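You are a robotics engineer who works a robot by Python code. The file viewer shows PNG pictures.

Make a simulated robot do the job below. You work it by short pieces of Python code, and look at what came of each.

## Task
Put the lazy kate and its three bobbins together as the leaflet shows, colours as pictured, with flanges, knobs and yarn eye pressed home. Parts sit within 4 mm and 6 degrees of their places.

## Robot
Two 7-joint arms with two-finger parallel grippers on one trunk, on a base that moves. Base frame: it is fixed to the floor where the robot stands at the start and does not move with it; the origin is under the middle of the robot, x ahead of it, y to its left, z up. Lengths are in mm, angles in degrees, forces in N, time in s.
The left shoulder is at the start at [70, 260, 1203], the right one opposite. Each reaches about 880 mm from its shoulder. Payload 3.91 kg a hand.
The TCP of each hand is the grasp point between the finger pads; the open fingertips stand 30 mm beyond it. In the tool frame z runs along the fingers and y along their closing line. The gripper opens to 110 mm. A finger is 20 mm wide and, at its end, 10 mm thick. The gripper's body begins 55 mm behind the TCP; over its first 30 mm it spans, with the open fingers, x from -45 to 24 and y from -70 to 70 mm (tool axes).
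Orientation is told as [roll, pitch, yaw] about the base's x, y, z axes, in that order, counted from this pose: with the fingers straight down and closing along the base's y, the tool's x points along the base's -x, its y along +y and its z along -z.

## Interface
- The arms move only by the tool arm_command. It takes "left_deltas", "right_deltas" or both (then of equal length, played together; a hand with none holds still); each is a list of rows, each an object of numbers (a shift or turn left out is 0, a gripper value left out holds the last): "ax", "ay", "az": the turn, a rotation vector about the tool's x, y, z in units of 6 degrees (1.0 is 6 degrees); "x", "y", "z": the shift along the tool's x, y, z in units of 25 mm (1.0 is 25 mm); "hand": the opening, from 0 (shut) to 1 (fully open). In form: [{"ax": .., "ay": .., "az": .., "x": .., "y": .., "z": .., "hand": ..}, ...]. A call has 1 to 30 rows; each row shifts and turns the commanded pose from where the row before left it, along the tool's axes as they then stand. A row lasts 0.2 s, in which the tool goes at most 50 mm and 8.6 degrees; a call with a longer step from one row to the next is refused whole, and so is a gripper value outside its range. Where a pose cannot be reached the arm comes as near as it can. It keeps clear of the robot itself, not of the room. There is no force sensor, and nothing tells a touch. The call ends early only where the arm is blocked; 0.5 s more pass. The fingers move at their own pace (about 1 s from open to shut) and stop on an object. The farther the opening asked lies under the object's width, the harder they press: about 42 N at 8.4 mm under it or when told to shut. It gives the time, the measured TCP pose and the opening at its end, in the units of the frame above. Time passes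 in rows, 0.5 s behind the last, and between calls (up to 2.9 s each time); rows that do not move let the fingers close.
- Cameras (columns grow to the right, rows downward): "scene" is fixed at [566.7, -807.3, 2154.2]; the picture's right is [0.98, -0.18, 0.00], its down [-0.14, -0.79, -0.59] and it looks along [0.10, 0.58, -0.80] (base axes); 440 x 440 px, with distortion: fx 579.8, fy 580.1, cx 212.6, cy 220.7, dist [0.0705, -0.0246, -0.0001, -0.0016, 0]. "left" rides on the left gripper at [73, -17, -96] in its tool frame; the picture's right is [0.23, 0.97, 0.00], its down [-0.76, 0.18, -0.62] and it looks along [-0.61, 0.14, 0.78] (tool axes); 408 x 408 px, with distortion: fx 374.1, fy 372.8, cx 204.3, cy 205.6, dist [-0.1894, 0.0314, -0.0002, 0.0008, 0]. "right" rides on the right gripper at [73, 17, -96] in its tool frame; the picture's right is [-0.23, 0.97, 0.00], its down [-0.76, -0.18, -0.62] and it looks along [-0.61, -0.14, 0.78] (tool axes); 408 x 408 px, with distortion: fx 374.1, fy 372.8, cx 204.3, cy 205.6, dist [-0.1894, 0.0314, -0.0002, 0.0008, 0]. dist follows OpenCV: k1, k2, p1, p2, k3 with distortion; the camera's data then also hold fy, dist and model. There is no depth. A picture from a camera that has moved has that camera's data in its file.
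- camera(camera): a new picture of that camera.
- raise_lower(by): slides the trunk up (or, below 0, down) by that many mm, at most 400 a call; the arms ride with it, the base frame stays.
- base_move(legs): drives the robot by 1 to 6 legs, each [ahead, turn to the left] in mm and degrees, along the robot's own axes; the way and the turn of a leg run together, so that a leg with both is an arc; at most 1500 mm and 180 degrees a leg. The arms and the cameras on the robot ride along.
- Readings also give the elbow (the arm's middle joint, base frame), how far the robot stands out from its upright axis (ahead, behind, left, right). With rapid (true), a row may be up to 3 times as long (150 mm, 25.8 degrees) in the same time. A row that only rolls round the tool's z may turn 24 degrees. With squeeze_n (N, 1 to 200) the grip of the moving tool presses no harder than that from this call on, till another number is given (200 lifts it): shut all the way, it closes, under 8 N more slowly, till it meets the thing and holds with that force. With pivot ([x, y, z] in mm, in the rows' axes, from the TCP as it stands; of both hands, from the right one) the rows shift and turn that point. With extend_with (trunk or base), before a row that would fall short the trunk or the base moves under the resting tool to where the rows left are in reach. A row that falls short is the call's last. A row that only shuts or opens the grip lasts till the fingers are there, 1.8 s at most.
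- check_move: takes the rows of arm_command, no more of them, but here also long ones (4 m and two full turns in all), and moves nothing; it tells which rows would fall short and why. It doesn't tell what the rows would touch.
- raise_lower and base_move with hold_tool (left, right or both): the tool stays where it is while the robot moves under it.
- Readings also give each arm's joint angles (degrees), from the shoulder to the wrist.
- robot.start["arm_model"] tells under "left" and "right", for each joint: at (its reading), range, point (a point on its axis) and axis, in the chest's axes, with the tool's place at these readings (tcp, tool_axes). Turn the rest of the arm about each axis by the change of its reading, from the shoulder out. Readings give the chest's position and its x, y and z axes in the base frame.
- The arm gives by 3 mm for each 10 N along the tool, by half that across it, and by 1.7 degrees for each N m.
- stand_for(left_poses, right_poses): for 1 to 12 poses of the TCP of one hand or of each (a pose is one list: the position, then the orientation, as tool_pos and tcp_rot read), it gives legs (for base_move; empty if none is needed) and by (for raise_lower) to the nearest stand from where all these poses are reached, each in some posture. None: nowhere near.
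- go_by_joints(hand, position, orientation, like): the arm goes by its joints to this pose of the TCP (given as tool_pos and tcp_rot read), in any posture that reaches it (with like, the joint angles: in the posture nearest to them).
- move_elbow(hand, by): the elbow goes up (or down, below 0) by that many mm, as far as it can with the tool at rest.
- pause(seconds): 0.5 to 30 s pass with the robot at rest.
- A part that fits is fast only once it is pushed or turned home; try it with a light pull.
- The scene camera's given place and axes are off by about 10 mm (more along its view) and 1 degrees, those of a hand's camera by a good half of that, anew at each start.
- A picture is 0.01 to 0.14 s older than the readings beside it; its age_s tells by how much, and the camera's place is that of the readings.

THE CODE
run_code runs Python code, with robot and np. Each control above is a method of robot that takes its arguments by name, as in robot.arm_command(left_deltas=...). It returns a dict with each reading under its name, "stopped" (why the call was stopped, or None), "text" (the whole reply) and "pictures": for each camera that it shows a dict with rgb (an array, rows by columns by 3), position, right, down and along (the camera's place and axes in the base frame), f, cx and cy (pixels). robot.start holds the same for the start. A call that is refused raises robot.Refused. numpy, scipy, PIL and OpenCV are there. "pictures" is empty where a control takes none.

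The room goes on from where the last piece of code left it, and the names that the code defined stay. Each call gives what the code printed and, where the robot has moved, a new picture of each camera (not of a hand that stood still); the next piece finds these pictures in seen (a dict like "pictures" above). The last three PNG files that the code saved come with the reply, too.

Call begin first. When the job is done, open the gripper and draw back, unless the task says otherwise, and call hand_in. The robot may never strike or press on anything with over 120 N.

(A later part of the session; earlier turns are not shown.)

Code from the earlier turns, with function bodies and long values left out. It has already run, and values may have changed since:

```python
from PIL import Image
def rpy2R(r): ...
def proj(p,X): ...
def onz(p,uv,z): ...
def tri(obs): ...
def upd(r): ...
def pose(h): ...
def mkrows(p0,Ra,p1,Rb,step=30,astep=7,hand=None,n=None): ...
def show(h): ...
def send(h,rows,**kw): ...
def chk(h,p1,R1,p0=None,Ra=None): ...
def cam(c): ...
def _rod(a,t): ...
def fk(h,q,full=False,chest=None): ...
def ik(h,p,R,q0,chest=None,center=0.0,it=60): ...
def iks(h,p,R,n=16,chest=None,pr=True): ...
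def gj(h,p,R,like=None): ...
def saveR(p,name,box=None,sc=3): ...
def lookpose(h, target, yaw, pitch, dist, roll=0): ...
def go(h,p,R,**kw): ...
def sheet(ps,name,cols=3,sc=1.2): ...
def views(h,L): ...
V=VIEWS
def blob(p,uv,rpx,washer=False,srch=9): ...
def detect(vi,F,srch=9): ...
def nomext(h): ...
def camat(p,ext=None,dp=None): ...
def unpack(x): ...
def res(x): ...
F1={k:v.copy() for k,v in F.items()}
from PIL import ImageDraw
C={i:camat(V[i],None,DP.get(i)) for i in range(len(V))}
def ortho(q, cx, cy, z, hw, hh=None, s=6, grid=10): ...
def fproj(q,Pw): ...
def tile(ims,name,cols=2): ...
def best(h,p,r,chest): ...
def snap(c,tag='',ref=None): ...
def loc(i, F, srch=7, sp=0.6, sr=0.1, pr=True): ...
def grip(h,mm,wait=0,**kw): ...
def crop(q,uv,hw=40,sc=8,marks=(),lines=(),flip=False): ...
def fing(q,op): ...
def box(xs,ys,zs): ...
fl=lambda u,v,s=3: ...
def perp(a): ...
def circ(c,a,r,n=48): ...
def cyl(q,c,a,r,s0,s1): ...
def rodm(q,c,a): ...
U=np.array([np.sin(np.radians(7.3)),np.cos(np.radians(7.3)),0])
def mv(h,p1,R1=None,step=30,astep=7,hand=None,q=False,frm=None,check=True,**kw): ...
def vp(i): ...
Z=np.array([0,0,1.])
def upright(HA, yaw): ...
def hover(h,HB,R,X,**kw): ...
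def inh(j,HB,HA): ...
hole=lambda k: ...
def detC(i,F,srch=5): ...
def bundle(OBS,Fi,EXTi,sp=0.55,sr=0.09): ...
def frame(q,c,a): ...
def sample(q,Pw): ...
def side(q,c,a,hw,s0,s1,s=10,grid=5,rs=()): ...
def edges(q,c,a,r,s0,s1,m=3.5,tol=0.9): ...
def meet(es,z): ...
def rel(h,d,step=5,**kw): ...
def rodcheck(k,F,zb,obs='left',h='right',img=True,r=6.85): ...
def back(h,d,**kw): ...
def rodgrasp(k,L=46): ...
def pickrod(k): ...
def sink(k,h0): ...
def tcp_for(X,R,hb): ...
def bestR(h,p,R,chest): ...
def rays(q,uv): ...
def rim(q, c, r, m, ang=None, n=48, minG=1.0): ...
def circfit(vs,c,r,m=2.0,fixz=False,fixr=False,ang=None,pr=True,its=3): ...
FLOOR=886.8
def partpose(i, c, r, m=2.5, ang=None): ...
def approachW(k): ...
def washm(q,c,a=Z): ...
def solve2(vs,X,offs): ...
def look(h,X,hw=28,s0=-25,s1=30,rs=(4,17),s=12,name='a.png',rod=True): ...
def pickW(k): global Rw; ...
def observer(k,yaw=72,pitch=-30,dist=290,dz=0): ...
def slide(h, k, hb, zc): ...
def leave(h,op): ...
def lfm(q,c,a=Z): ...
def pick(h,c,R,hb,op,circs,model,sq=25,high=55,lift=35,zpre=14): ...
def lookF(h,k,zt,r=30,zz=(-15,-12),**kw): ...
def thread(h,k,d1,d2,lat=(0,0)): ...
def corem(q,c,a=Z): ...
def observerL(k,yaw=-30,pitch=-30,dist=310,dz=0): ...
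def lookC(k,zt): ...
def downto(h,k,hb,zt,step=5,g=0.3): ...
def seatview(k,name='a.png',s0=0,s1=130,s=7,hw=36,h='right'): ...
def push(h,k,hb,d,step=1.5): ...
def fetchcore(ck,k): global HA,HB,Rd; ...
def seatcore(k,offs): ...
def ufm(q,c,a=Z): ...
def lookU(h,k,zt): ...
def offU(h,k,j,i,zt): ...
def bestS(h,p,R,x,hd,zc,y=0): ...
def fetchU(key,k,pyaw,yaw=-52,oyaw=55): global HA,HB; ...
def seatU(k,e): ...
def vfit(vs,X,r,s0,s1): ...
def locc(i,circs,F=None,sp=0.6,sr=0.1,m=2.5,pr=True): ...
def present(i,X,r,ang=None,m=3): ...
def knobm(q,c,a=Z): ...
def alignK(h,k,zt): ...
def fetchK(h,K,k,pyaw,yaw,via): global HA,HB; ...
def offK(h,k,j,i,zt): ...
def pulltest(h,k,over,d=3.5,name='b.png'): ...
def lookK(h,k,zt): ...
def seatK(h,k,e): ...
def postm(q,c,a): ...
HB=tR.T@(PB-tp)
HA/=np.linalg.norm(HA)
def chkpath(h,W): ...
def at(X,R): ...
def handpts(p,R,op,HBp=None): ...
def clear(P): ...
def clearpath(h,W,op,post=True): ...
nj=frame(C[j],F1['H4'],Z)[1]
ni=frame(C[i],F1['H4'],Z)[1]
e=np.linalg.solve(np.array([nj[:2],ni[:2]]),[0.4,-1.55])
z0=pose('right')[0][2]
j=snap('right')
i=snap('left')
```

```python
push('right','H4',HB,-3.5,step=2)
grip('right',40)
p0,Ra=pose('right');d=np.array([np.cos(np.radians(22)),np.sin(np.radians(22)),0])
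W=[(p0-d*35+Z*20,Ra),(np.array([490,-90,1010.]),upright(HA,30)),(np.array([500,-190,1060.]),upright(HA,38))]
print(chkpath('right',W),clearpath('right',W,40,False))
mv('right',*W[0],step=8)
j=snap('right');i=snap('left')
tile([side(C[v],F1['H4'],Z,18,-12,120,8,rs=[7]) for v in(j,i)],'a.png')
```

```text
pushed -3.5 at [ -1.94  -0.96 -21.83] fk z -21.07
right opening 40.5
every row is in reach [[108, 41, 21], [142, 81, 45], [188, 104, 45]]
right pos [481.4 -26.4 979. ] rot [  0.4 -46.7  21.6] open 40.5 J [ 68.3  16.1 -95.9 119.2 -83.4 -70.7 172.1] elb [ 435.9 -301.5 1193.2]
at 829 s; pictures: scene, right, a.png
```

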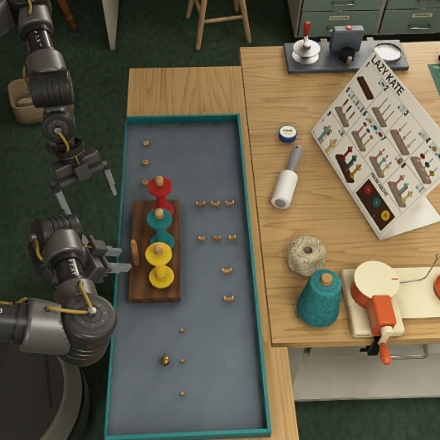

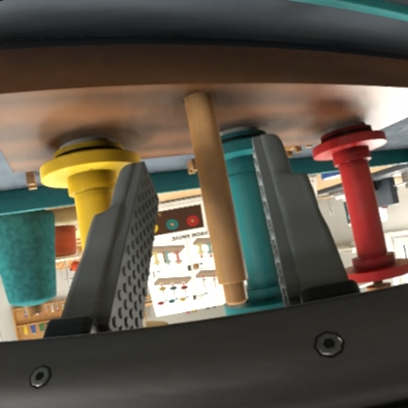

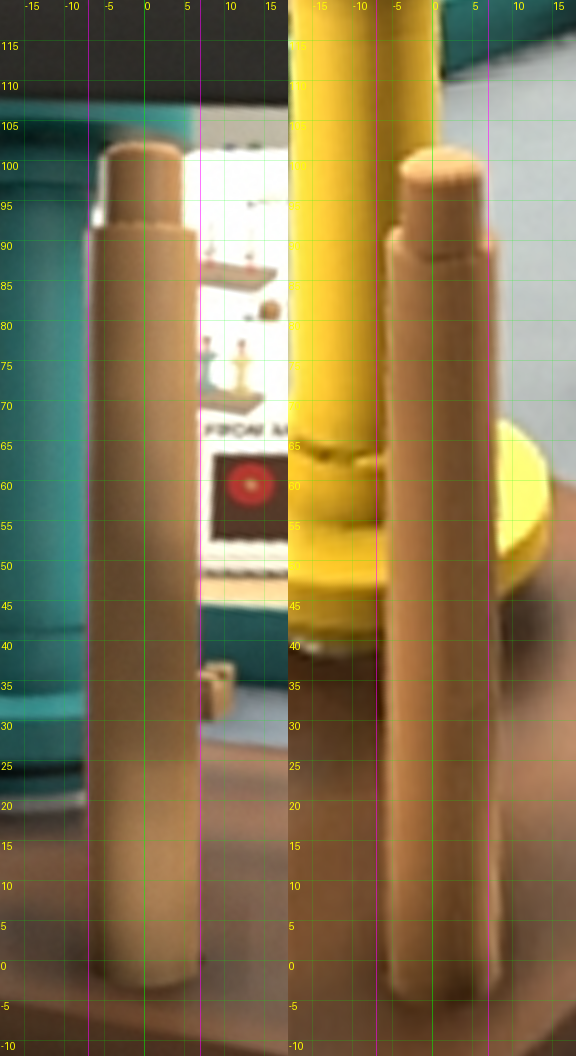

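```python
for p,R in W[1:]: mv('right',p,R,step=14,astep=4)
Rd=rpy2R([0,0,82.7])
for x,hd in[(-2.4,5),(20,15),(73,15)]:
    print(x,hd)
    for p in([568.5,-263.5,920],[568.5,-263.5,1080],[531.4,-6,1037],[531.4,-6,1080]):
        print('  ',p,bestS('right',p,Rd,x,hd,1330,y=-6))
print([(k,v['tag']) for k,v in enumerate(V) if v.get('tag')][:60])
```

```text
right pos [ 489.3  -90.1 1010.7] rot [ -0.4 -46.7  30.3] open 40.5 J [ 68.9  36.8 -92.7 129.  -52.  -62.4 130.4] elb [ 403.  -438.  1215.6]
right pos [ 501.5 -188.1 1058.4] rot [  0.4 -47.1  37.9] open 40.5 J [ 68.2  60.1 -83.7 132.9 -40.4 -39.2 105.2] elb [ 315.1 -553.1 1254.5]
-2.4 5
   [568.5, -263.5, 920] (array([  86.,   34., -114.,   85.,  -63.,   -1.,   64.]), 21)
   [568.5, -263.5, 1080] (array([ 111.,   35., -124.,   98.,  -66.,   14.,   73.]), 18)
   [531.4, -6, 1037] (array([ 102.,    2., -118.,   88.,  -63.,   14.,   98.]), 21)
   [531.4, -6, 1080] (array([ 108.,    2., -118.,   90.,  -63.,   18.,  100.]), 21)
20 15
   [568.5, -263.5, 920] (array([  84.,   52., -112.,  101.,  -64.,   -9.,   70.]), 20)
   [568.5, -263.5, 1080] (array([ 115.,   53., -125.,  114.,  -71.,    8.,   80.]), 13)
   [531.4, -6, 1037] (array([ 104.,   16., -119.,  105.,  -63.,    7.,  110.]), 21)
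   [531.4, -6, 1080] (array([ 110.,   16., -119.,  107.,  -63.,   12.,  112.]), 21)
73 15
   [568.5, -263.5, 920] (array([  83.,   56., -113.,  113.,  -65.,  -15.,   77.]), 19)
   [568.5, -263.5, 1080] (array([ 117.,   56., -125.,  126.,  -71.,    4.,   88.]), 13)
   [531.4, -6, 1037] (array([ 105.,   14., -118.,  116.,  -62.,    3.,  121.]), 22)
   [531.4, -6, 1080] (array([ 111.,   15., -117.,  118.,  -62.,    8.,  123.]), 22)
[]
at 833 s; pictures: scene, right
```

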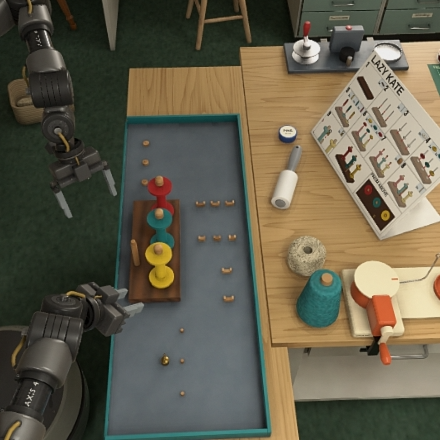

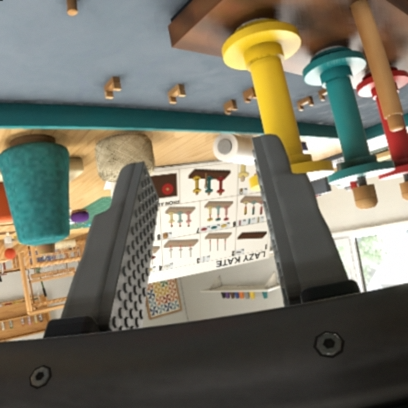

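```python
EY=np.array([568.5,-263.5,FLOOR]);N=np.array([U[1],-U[0],0])
p,R=lookpose('right',EY+Z*20,0,-15,205);print(p,p+R[:,2]*30)
W=[(np.array([520,-260,1040.]),rpy2R([0,-25,20])),(p,R)]
print(chkpath('right',W),clearpath('right',W,110,False))
for p,R in W: mv('right',p,R,step=18,hand=0.8)
e1=snap('right')
tile([side(C[e1],EY,Z,25,-8,55,14,rs=[9])],'a.png')
```

```text
[ 519.53 -251.81  975.69] [ 527.3  -251.81  946.72]
every row is in reach [[255, 164, 87], [293, 193, 94]]
right pos [ 519.3 -262.4 1040.9] rot [  0.1 -25.2  19.6] open 88.3 J [ 84.6  54.4 -91.3 124.2 -71.3 -26.  140.8] elb [ 354.4 -530.7 1300.3]
right pos [ 519.6 -249.6  976. ] rot [ -0.6 -15.2   0.3] open 88.3 J [  84.2   43.2 -101.8  113.4  -73.2  -24.9  163.2] elb [ 402.  -470.3 1289.7]
at 835 s; pictures: scene, right, a.png
```

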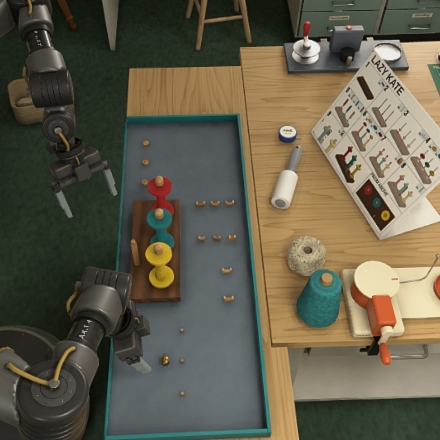

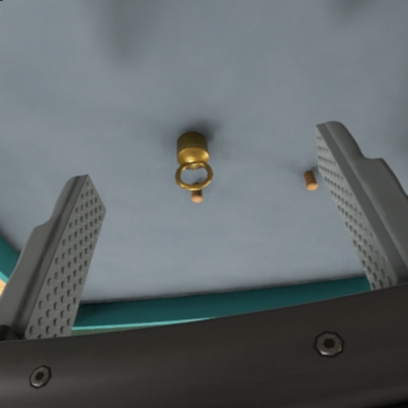

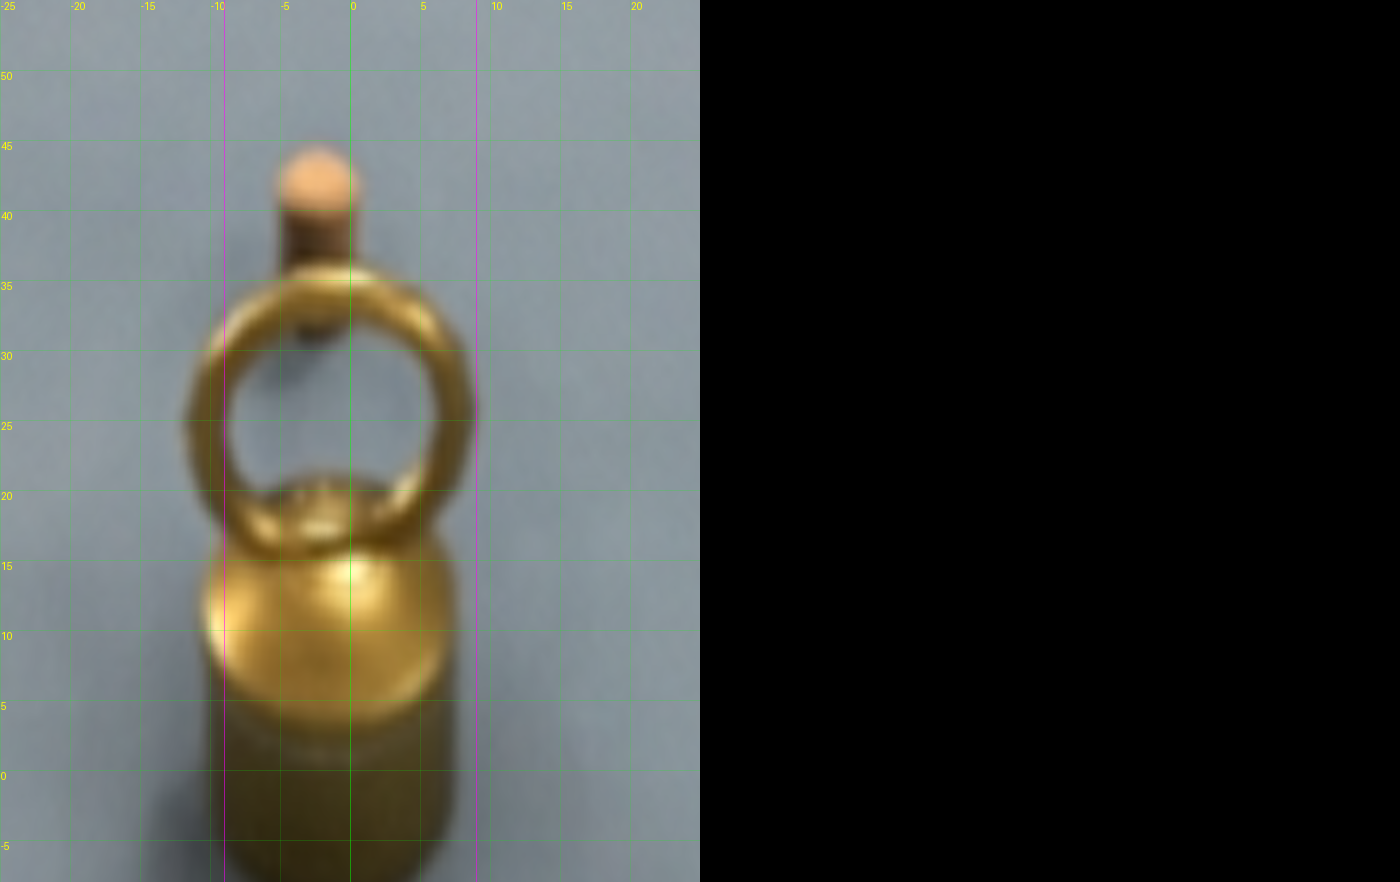

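```python
W=[(np.array([555,-270,985.]),rpy2R([0,-5,45])),(EY+Z*(32+55),Rd)]
print(chkpath('right',W))
mv('right',*W[0],step=18,hand=0.6);e2=snap('right')
mv('right',*W[1],step=18,hand=0.4);e3=snap('right')
tile([side(C[v],EY,Z,20,-14,45,14,rs=[9]) for v in(e1,e2,e3)],'a.png',3)
for v in(e1,e2,e3):
    ed=edges(C[v],EY,Z,9,1,8,m=3);print(ed['off'],ed['wid'],frame(C[v],EY,Z)[1])
```

```text
every row is in reach
right pos [ 555.  -272.   984.7] rot [ 0.2 -5.3 44.9] open 66.5 J [  86.9   43.1 -102.9   96.4  -70.1   -4.8  102.7] elb [ 401.2 -470.7 1312.3]
right pos [ 569.  -262.8  973.6] rot [ 0.2  0.  82.7] open 44.6 J [  88.5   36.2 -108.    88.   -71.2   -0.3   64.2] elb [ 424.7 -431.8 1317.7]
-1.324999999999834 17.95 [-0.21 -0.98  0.  ]
0.05000000000018545 17.1 [ 0.54 -0.84  0.  ]
-0.1999999999998181 17.7 [ 0.94 -0.35  0.  ]
at 839 s; pictures: scene, right, a.png
```

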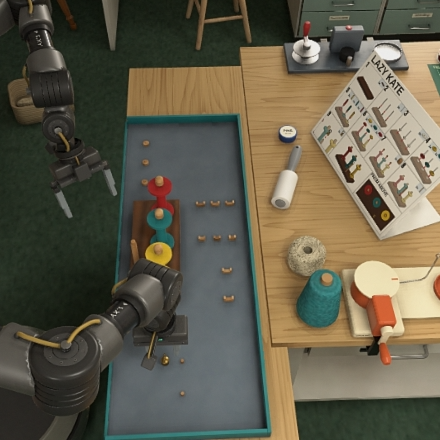

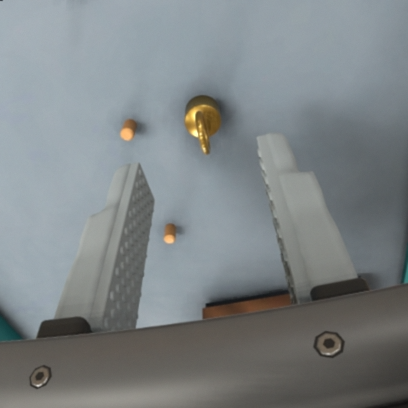

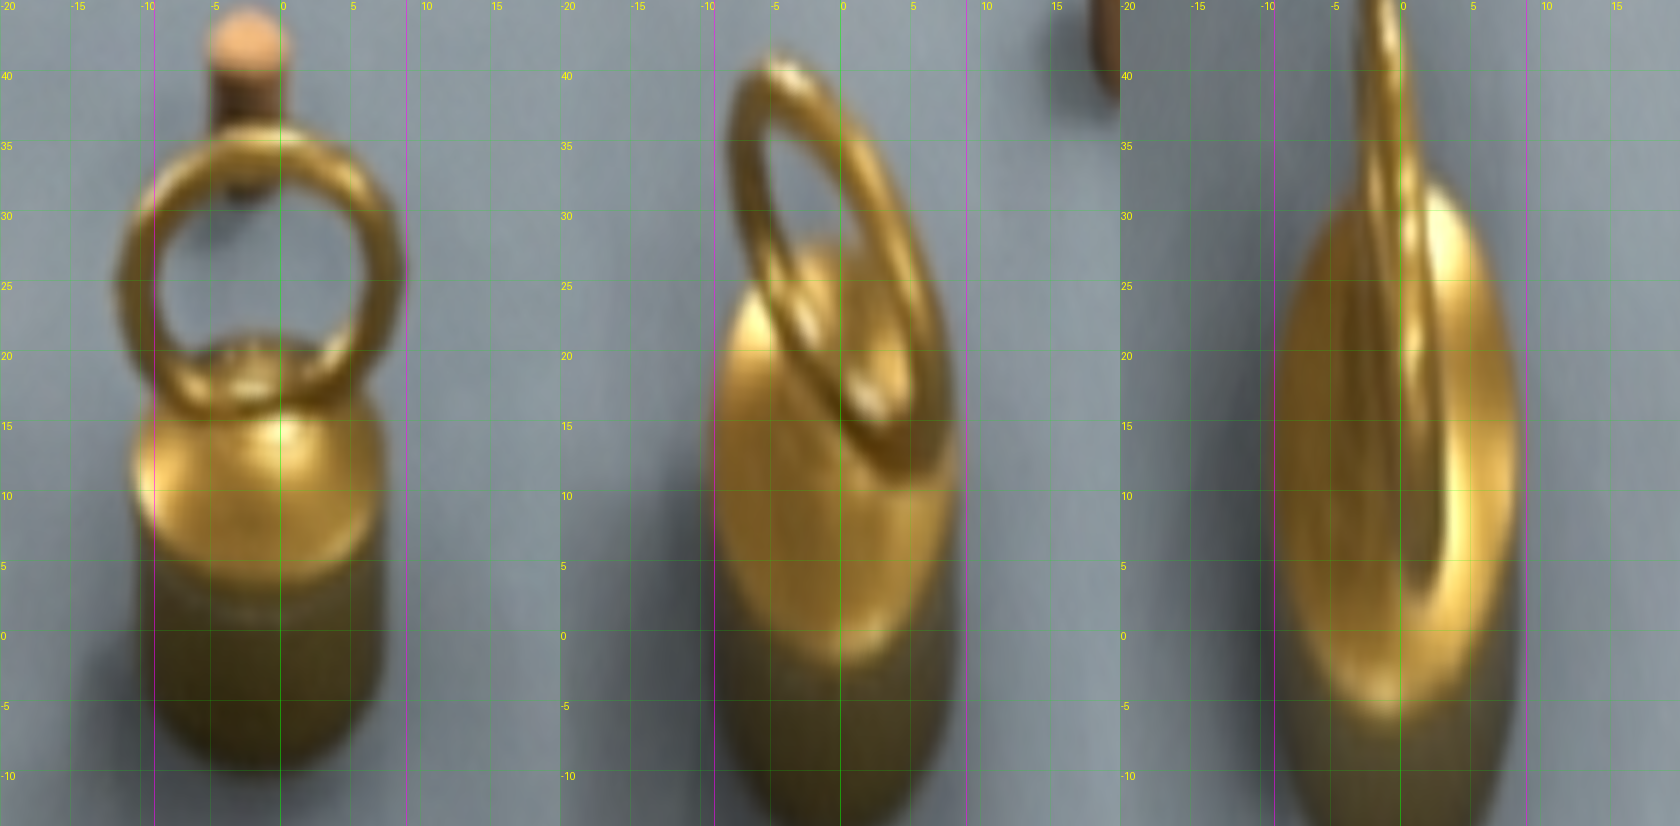

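```python
EY=np.array([568.7,-262.4,FLOOR])
mv('right',EY+Z*(32+45)-Rd[:,1]*17+U*25,Rd,step=10);e4=snap('right')
def top(q,c,hw=16,s=24,u=U,marks=(1.5,)):
    n=np.array([u[1],-u[0],0]);t=-hw+(np.arange(int(2*hw*s))+.5)/s
    im=Image.fromarray(sample(q,c+t[::-1][:,None,None]*u+t[None,:,None]*n).clip(0,255).astype(np.uint8));d=ImageDraw.Draw(im,'RGBA')
    for v in np.arange(-15,16,5):
        x=(v+hw)*s;d.line([(x,0),(x,im.height)],fill=(0,255,0,60));d.line([(0,x),(im.width,x)],fill=(0,255,0,60))
    for r in marks:
        for sg in(-1,1):d.line([((sg*r+hw)*s,0),((sg*r+hw)*s,im.height)],fill=(255,0,255,140))
    return im
print(C[e4]['position']-EY, (C[e4]['position']-EY)@N)
tile([top(C[v],EY+Z*25.5) for v in(e3,e4)],'a.png')
```

```text
right pos [ 588.4 -239.8  964.7] rot [ 0.   0.1 82.6] open 44.6 J [  87.2   31.4 -108.    81.4  -70.4    0.4   62.8] elb [ 437.1 -401.8 1307.6]
[ -8.3  -51.35 173.55] -1.7090880369964494
at 840 s; pictures: scene, right, a.png
```

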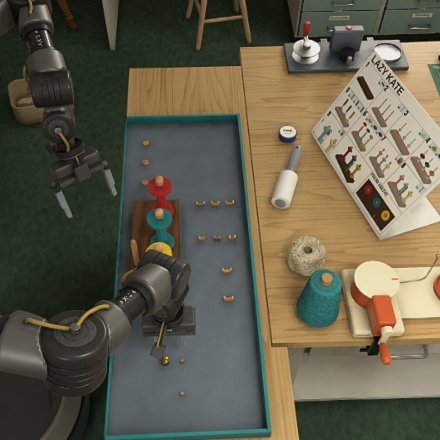

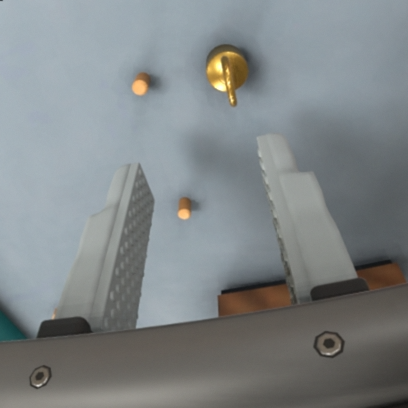

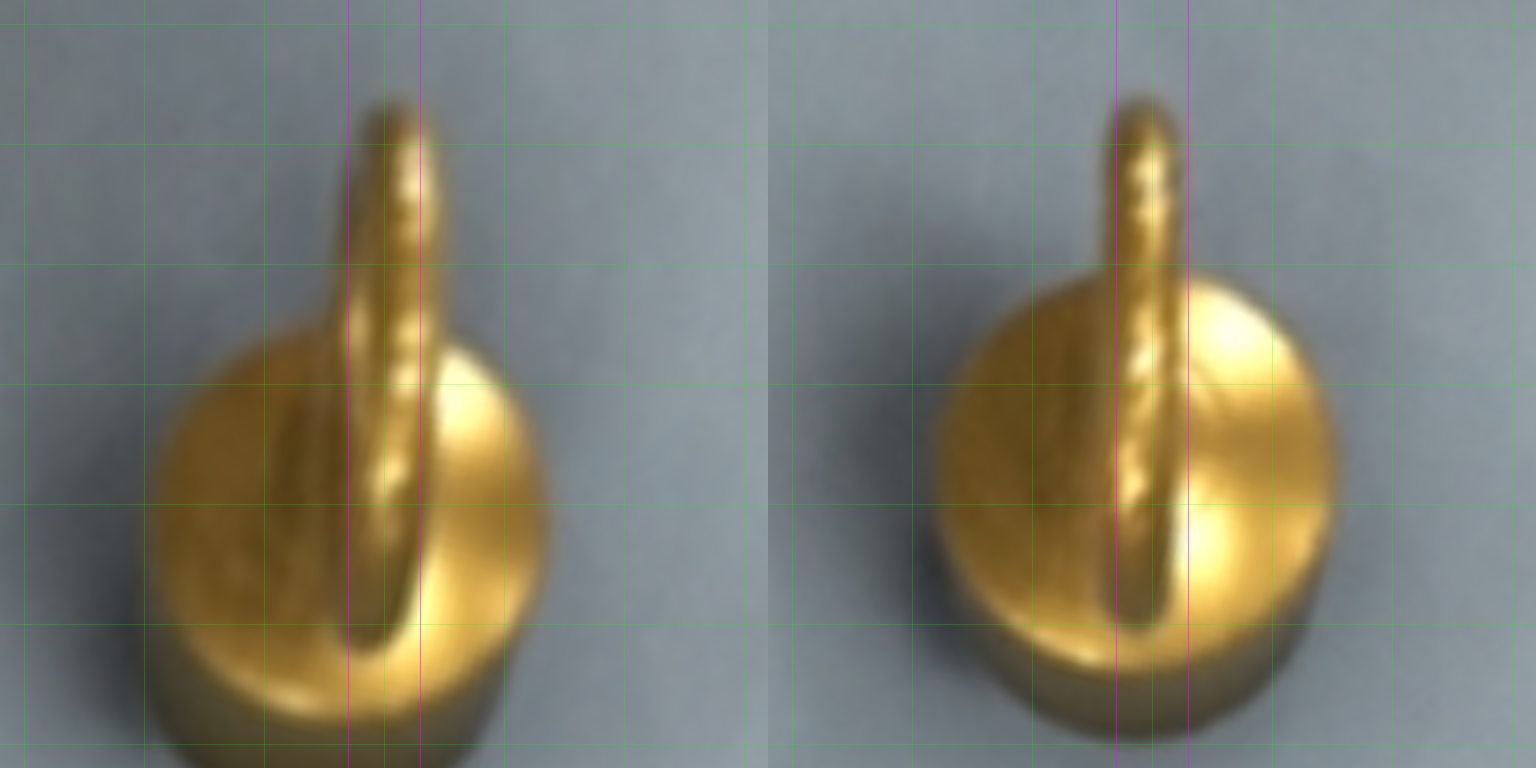

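```python
EY=EY-0.3*N
def eyem(q,c,a=Z,u=None):
    u=U if u is None else u;n=np.cross(u,a)
    return cyl(q,c,a,9,0,11.5)+[circ(c+a*25.5,n,10.5),circ(c+a*25.5,n,7.5)]
mv('right',EY+Z*(32+42),Rd,step=10,hand=32/110)
mv('right',EY+Z*(32+12),Rd,step=8);e5=snap('right')
mv('right',EY+Z*(32+1),Rd,step=4);e6=snap('right')
tile([crop(C[v],fproj(C[v],EY+Z*12),65,6,lines=eyem(C[v],EY),flip=True) for v in(e5,e6)],'a.png')
for v in(e5,e6):print(vp(v)[0]-EY)
```

```text
right pos [ 568.6 -262.1  961. ] rot [-0.1  0.  82.6] open 32.6 J [  86.8   35.9 -107.8   87.   -70.2   -1.7   63.6] elb [ 424.7 -428.5 1308.6]
right pos [ 567.6 -263.   929.9] rot [ 0.   0.  82.7] open 32.6 J [  83.5   35.  -108.4   84.1  -67.5   -3.1   61.8] elb [ 424.9 -424.6 1290.8]
right pos [ 569.4 -262.6  918.4] rot [ 0.   0.1 82.7] open 32.6 J [  82.3   34.5 -108.6   82.8  -66.6   -3.5   61. ] elb [ 428.8 -419.7 1281.1]
[-0.8  -0.64 43.1 ]
[ 1.   -0.24 31.6 ]
at 844 s; pictures: scene, right, a.png
```

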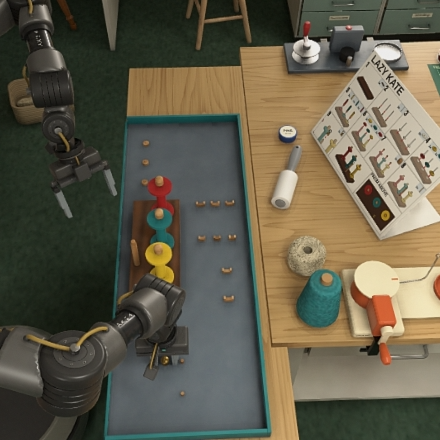

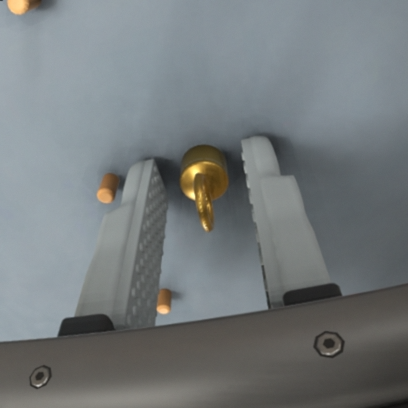

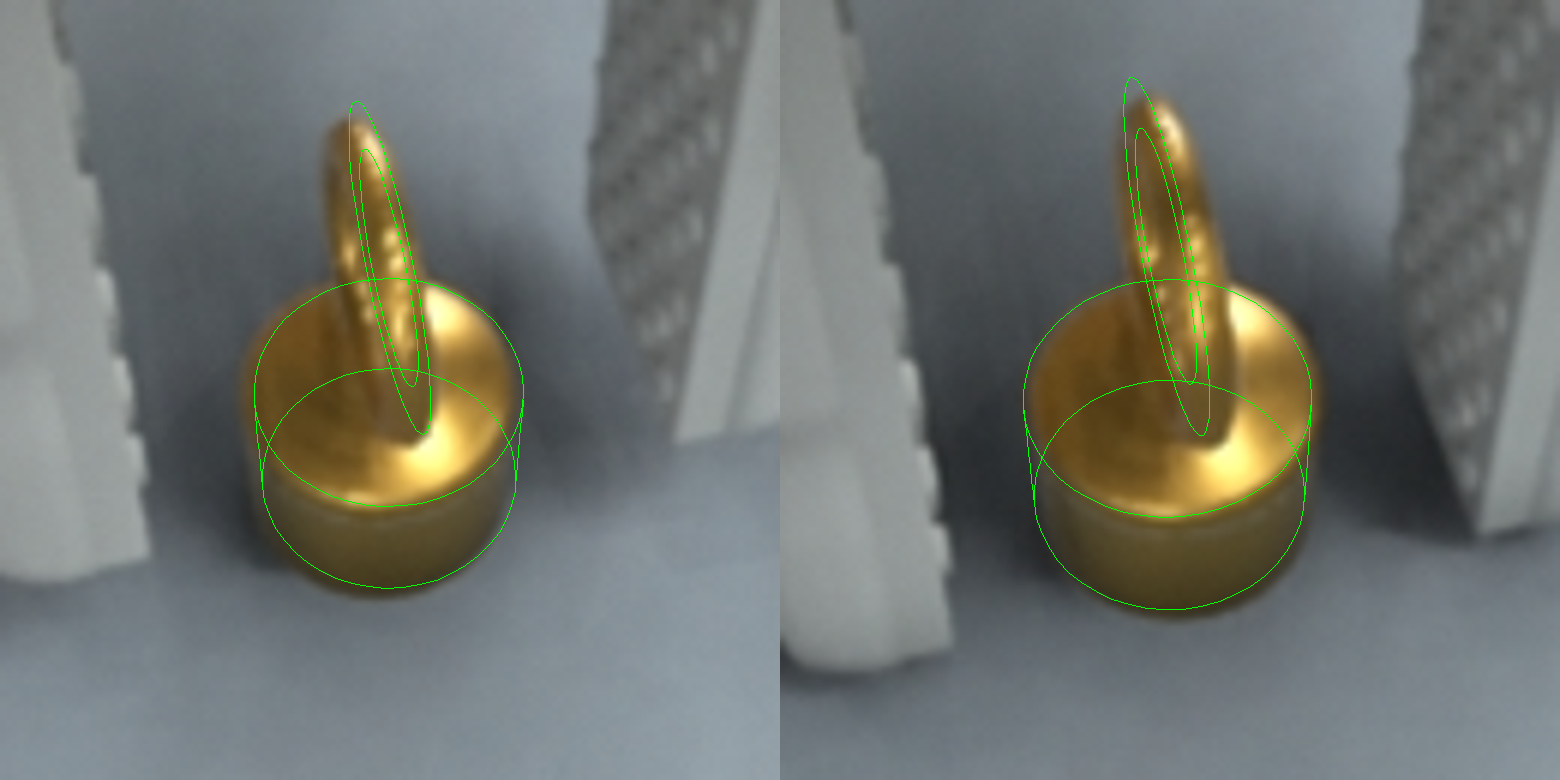

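```python
grip('right',0,squeeze_n=15);grip('right',0,squeeze_n=200)
HB=np.array([0.3,0,31.7]);HA=np.array([0,0,-1.])
rel('right',[0,0,40],step=6)
e7=snap('right');b,a=inh(e7,HB,HA);print(b,a)
tp,tR=vp(e7)
tile([crop(C[e7],fproj(C[e7],b+Z*12),65,6,lines=eyem(C[e7],b,a,-tR[:,0]),flip=True),crop(C[e6],fproj(C[e6],inh(e6,HB,HA)[0]+Z*12),65,6,lines=eyem(C[e6],*inh(e6,HB,HA),-vp(e6)[1][:,0]),flip=True)],'a.png')
```

```text
right opening 17.4
right opening 16.9
right pos [ 569.1 -262.4  959.7] rot [ 0.   0.  82.6] open 16.9 J [  86.2   35.9 -106.7   86.6  -70.9   -2.    63.2] elb [ 425.8 -426.7 1305.1]
[ 569.06 -262.7   928.  ] [0. 0. 1.]
at 848 s; pictures: scene, right, a.png
```

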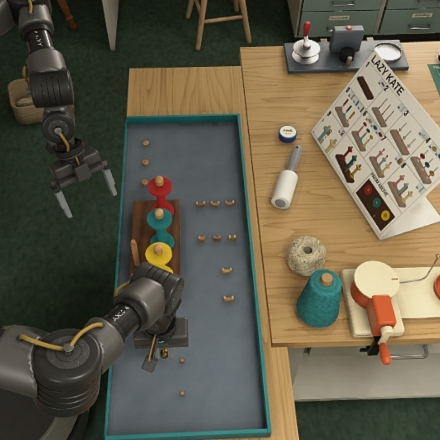

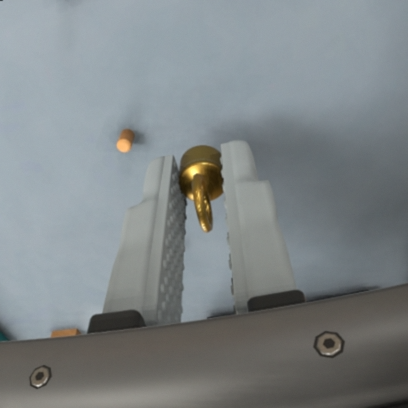

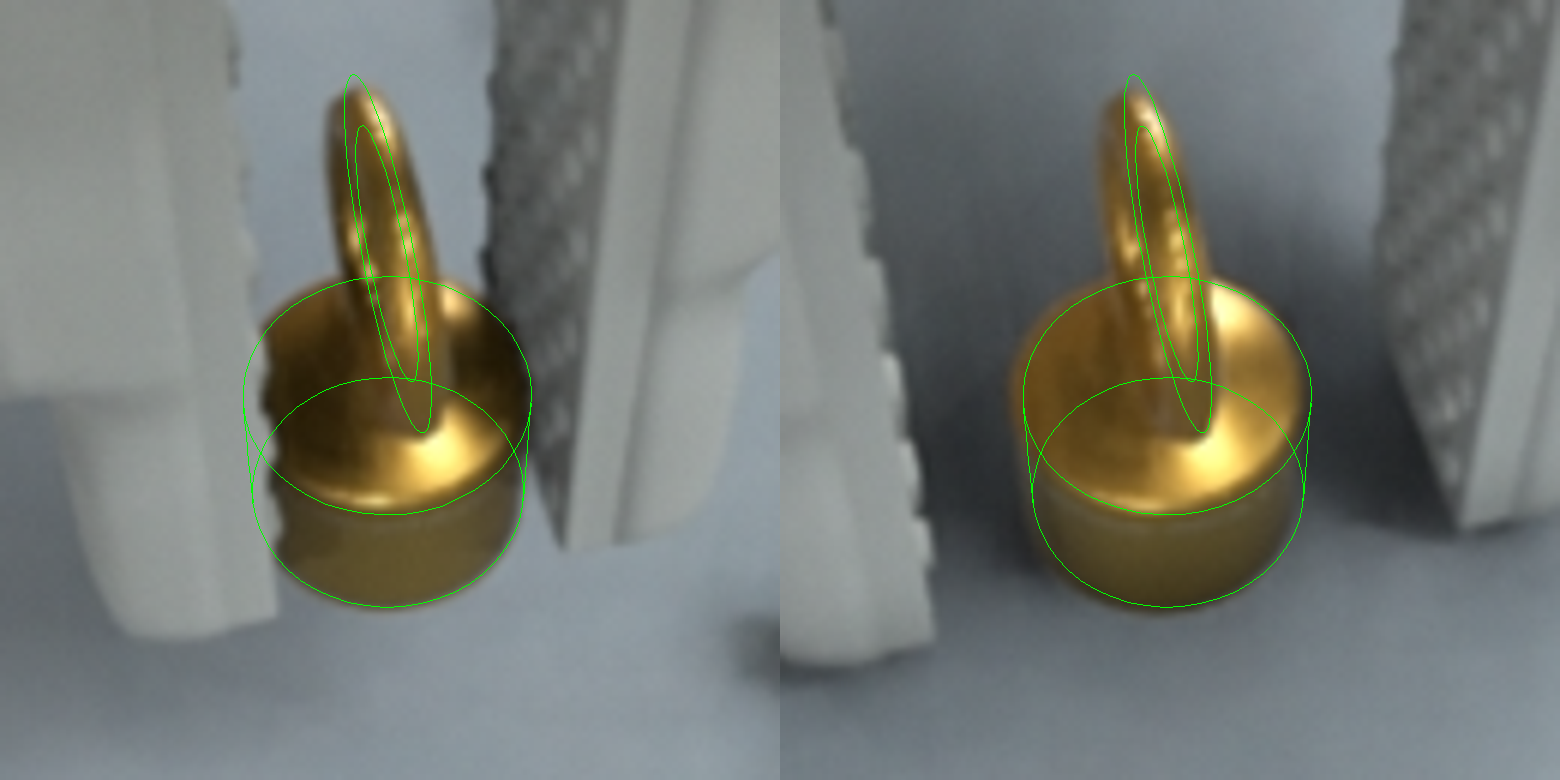

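```python
PT=F1['H4']+Z*100
for yaw in(-45,-55,-65):
    for pitch in(-50,-40):
        p,R=lookpose('left',PT+Z*5,yaw,pitch,270)
        print(yaw,pitch,p,chk('left',p,R,*pose('left'))[:90],clearpath('left',[(p,R)],110,False))
W=[(np.array([555,-200,1110.]),Rd),(np.array([528,-60,1110.]),Rd),at(PT+Z*25,Rd),at(PT-Z*22,Rd)]
print(chkpath('right',W),clearpath('right',W,17,False))
```

```text
-45 -50 [ 415.51   80.42 1060.6 ] every row is in reach [[77, 100, 168]]
-45 -40 [ 421.86   74.07 1084.85] every row is in reach [[77, 99, 164]]
-55 -50 [ 432.29   99.22 1060.6 ] every row is in reach [[77, 95, 165]]
-55 -40 [ 437.43   91.87 1084.85] every row is in reach [[77, 93, 161]]
-65 -50 [ 452.07  114.83 1060.6 ] every row is in reach [[63, 82, 160]]
-65 -40 [ 455.86  106.7  1084.85] every row is in reach [[66, 81, 156]]
every row is in reach [[293, 200, 107], [173, 84, 30], [113, 30, 26], [86, 14, 22]]
at 848 s; pictures: scene
```

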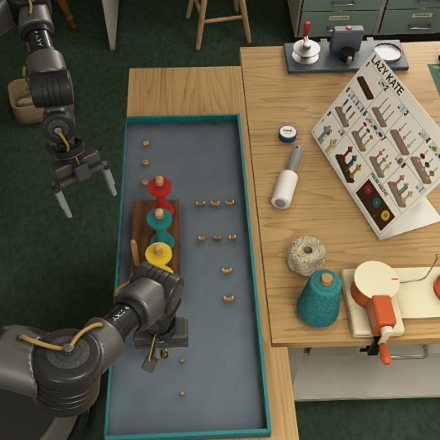

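```python
p,R=lookpose('left',PT+Z*5,-45,-54,265);mv('left',p,R,step=15)
i0=snap('left')
mv('right',[560,-230,1110],Rd,step=20)
mv('right',[526,-60,1110],Rd,step=20)
hover('right',HB,Rd,PT+Z*18,step=10)
j,i=look('right',PT,hw=22,s0=-30,s1=45,rs=(5,9),s=12,rod=False)
```

```text
left pos [ 418.1   79.3 1049.5] rot [  0.1 -53.9 -45. ] open 109.6 J [  74.5   36.5 -103.4  135.8  -20.6  -53.6   96.1] elb [ 329.1  484.2 1230.3]
right pos [ 560.5 -230.8 1109.8] rot [ 0.1  0.1 82.7] open 16.9 J [ 110.5   33.  -115.8   98.4  -73.5   14.9   76.1] elb [ 414.8 -416.3 1431.4]
right pos [ 524.2  -60.3 1109.6] rot [ 0.1 -0.1 83.2] open 16.9 J [ 109.6   11.9 -112.3   97.2  -69.4   16.8   96.5] elb [ 447.1 -279.4 1442. ]
right pos [ 533.5   -4.9 1067.1] rot [-0.4 -0.2 82.7] open 16.9 J [ 104.     3.2 -113.3   87.2  -68.    14.6   96.4] elb [ 454.8 -218.7 1408.9]
by pose [ 2.32  0.93 18.97] tilt [-0.42 -0.15] as offsets [1.86, -2.16]
at 856 s; pictures: scene, right, left, a.png
```

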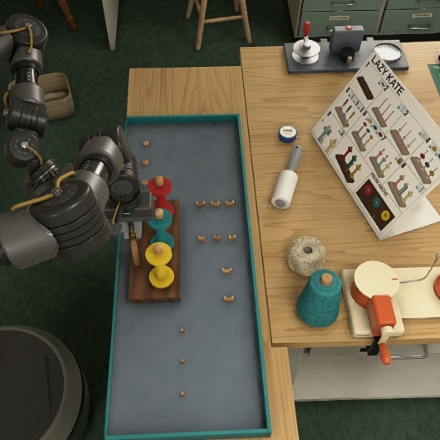

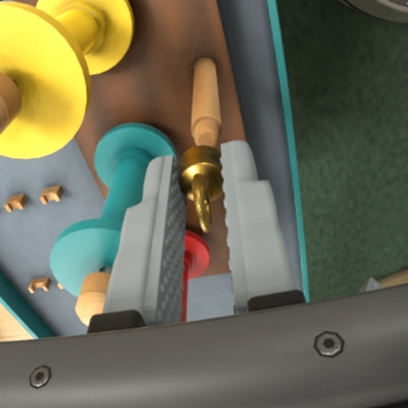

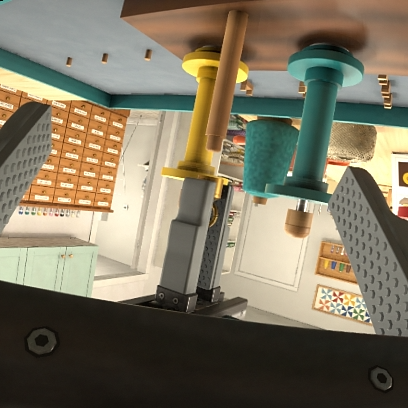

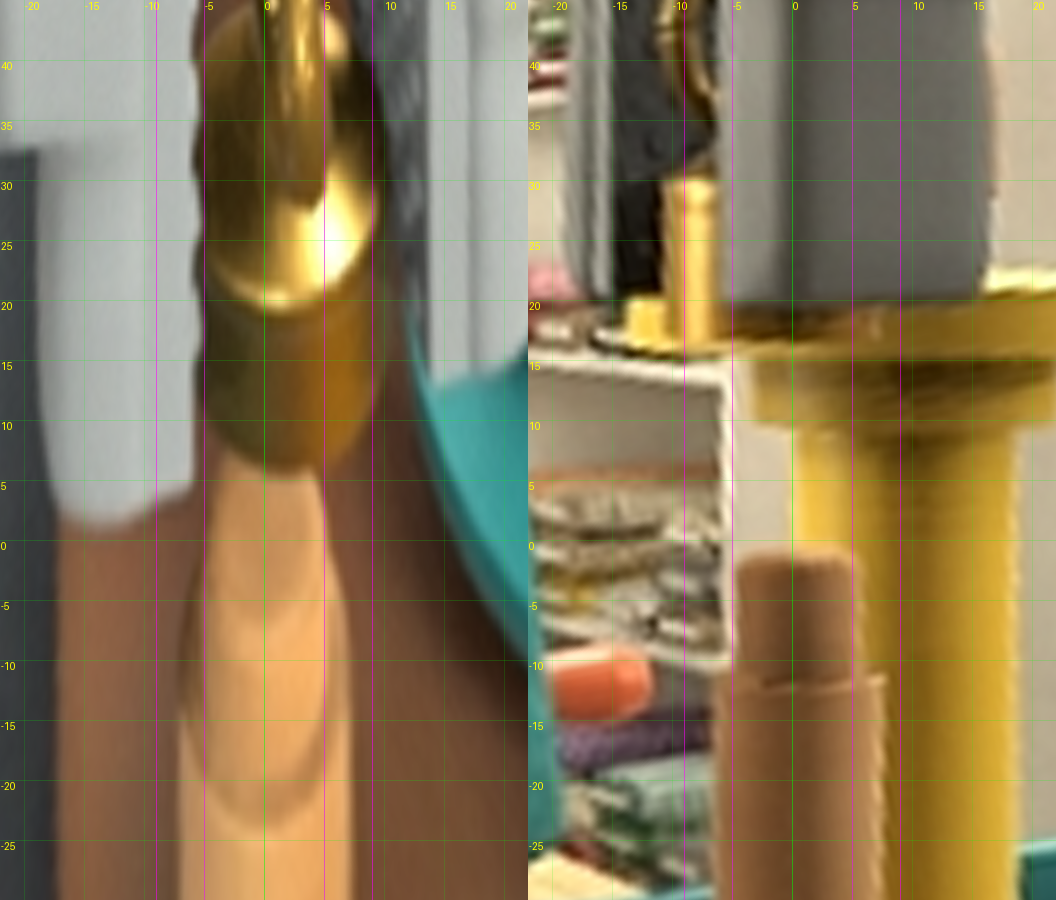

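```python
def sol(j,i,o):
    nj=frame(C[j],PT,Z)[1];ni=frame(C[i],PT,Z)[1];e=np.linalg.solve(np.array([nj[:2],ni[:2]]),o);print('err',e);return np.r_[e,0]
e=sol(j,i,[1.6,-2.5])
rel('right',-0.85*e+[0,0,-13],step=3)
j,i=look('right',PT,hw=20,s0=-30,s1=30,rs=(5,9),s=16,rod=False)
```

```text
err [2.22 1.44]
right pos [ 531.1   -7.7 1053.9] rot [-0.4 -0.2 82.7] open 16.9 J [ 102.7    3.5 -113.7   87.5  -67.4   13.2   96.5] elb [ 459.1 -223.1 1398.3]
by pose [-0.08 -1.87  5.77] tilt [-0.42 -0.15] as offsets [0.59, 1.53]
at 858 s; pictures: scene, right, a.png
```

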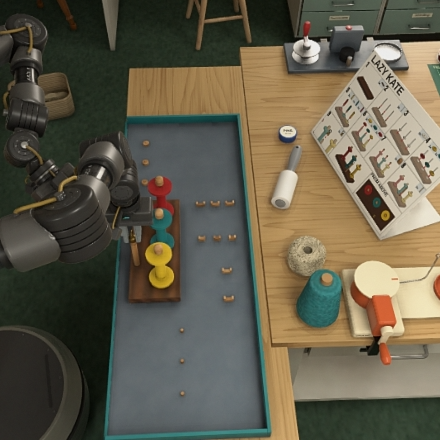

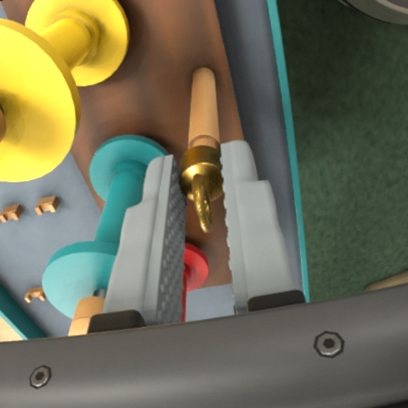

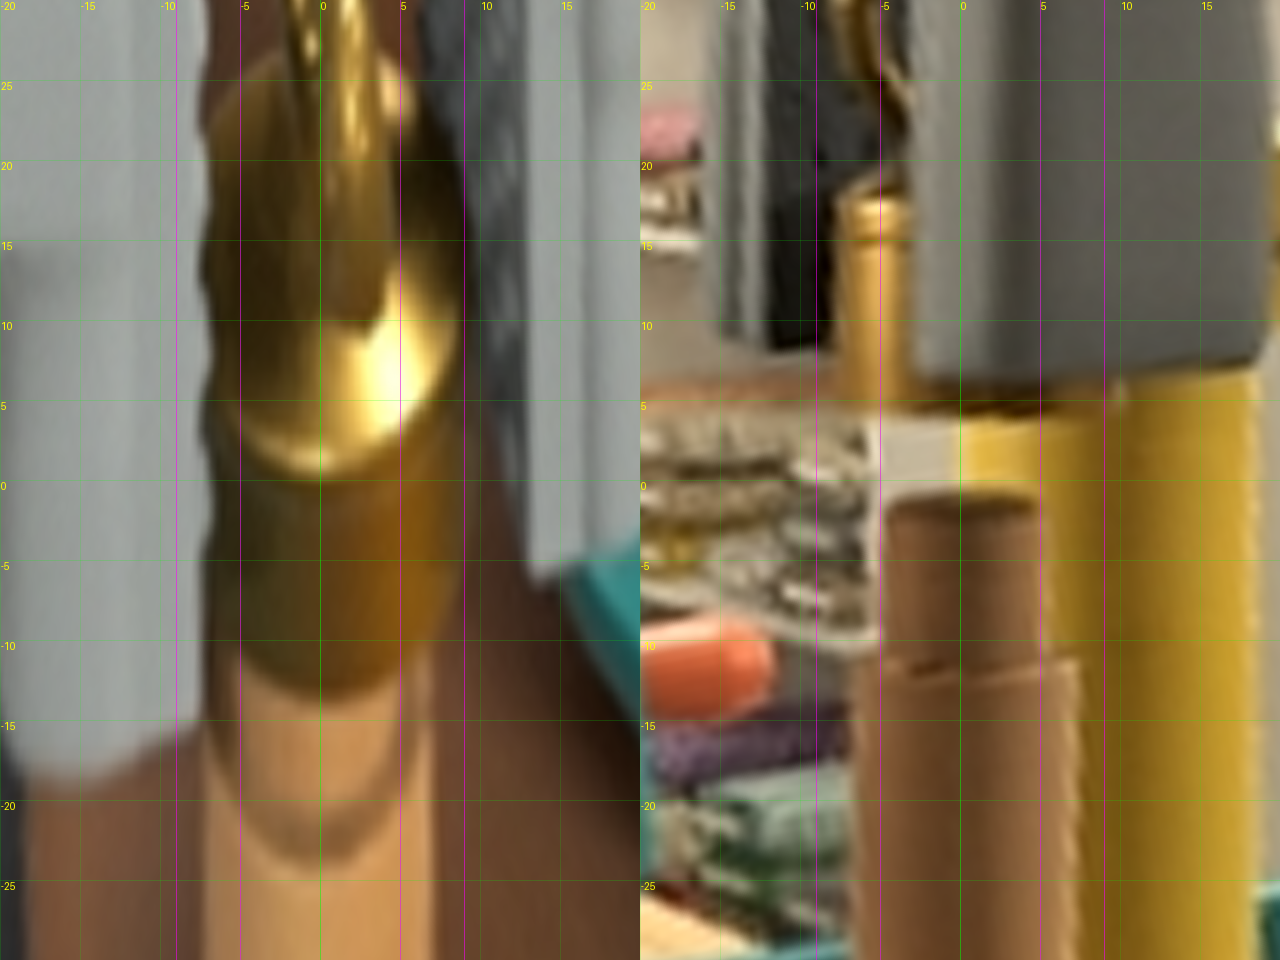

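```python
e=sol(j,i,[0.55,0.9])
rel('right',-0.7*e+[0,0,-2.5],step=2)
j,i=look('right',PT,hw=20,s0=-30,s1=30,rs=(5,9),s=16,rod=False)
```

```text
err [ 0.12 -1.23]
right pos [ 530.7   -4.5 1050.7] rot [-0.3 -0.3 82.7] open 16.9 J [ 102.3    3.2 -113.8   87.2  -67.3   13.    96.5] elb [ 459.3 -220.2 1395.5]
by pose [-0.53  1.4   2.57] tilt [-0.34 -0.26] as offsets [-1.01, -0.79]
at 859 s; pictures: scene, right, a.png
```

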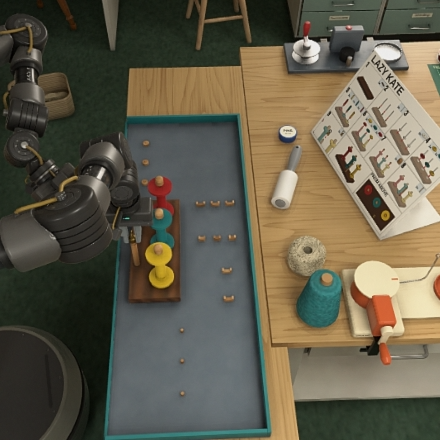

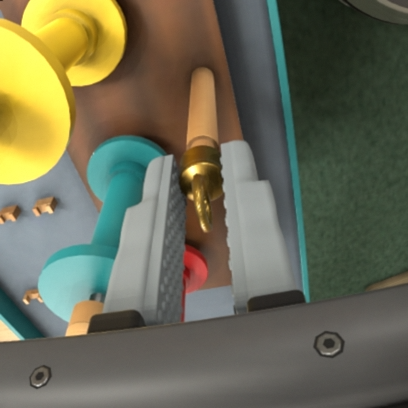

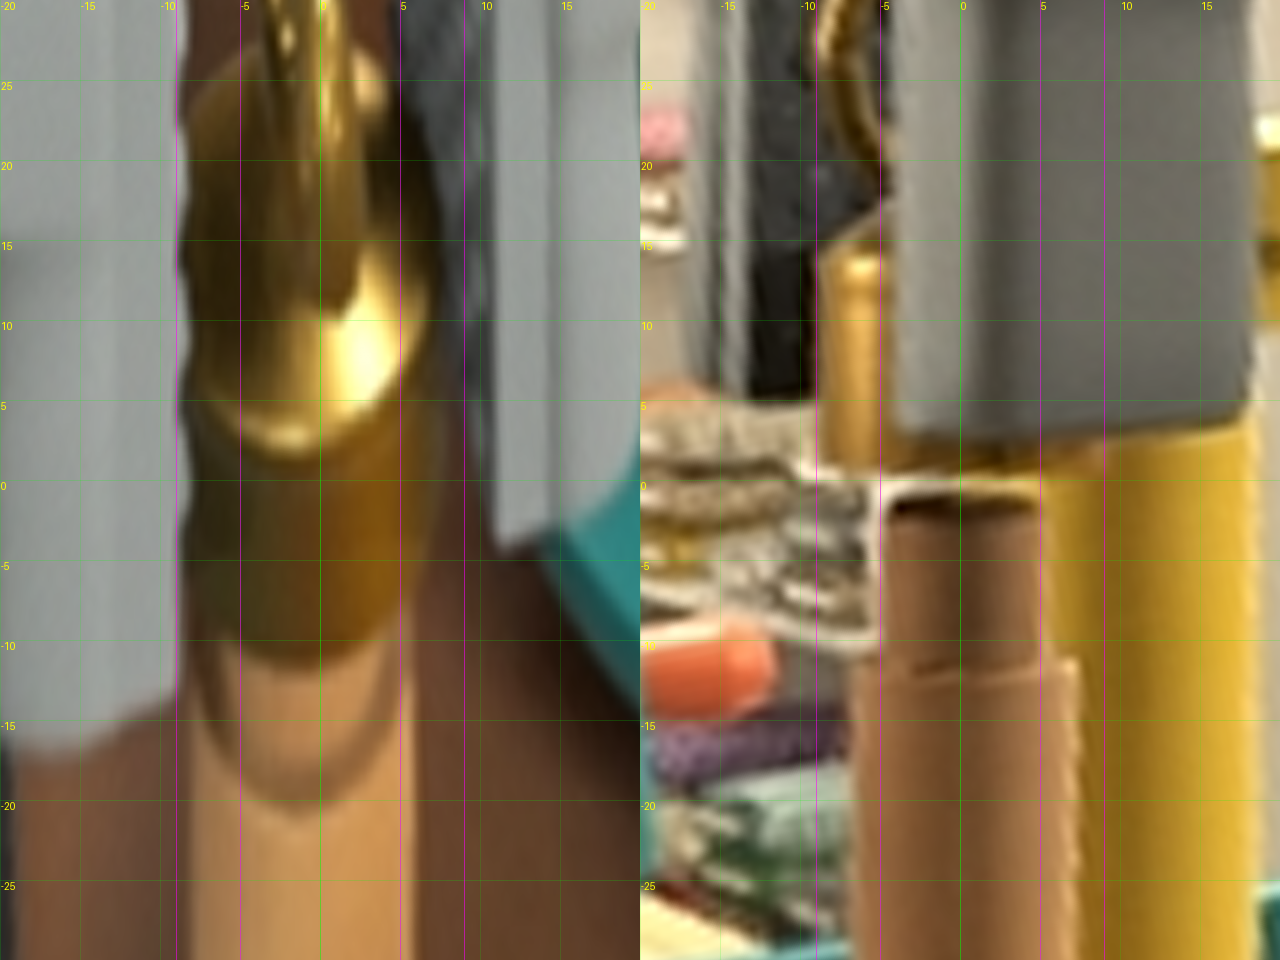

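```python
for d in(5,4,4):
    b=push('right','H4',HB,d,step=1.0)
j,i=look('right',PT,hw=20,s0=-30,s1=30,rs=(5,9),s=16,rod=False)
```

```text
pushed 5 at [ 0.77  0.93 98.87] fk z 97.73
pushed 4 at [-0.22 -1.02 94.57] fk z 94.89
pushed 4 at [-0.72 -0.32 90.97] fk z 91.08
by pose [-0.72 -0.32 -9.03] tilt [-0.53 -0.23] as offsets [-0.55, 0.69]
at 862 s; pictures: scene, right, a.png
```

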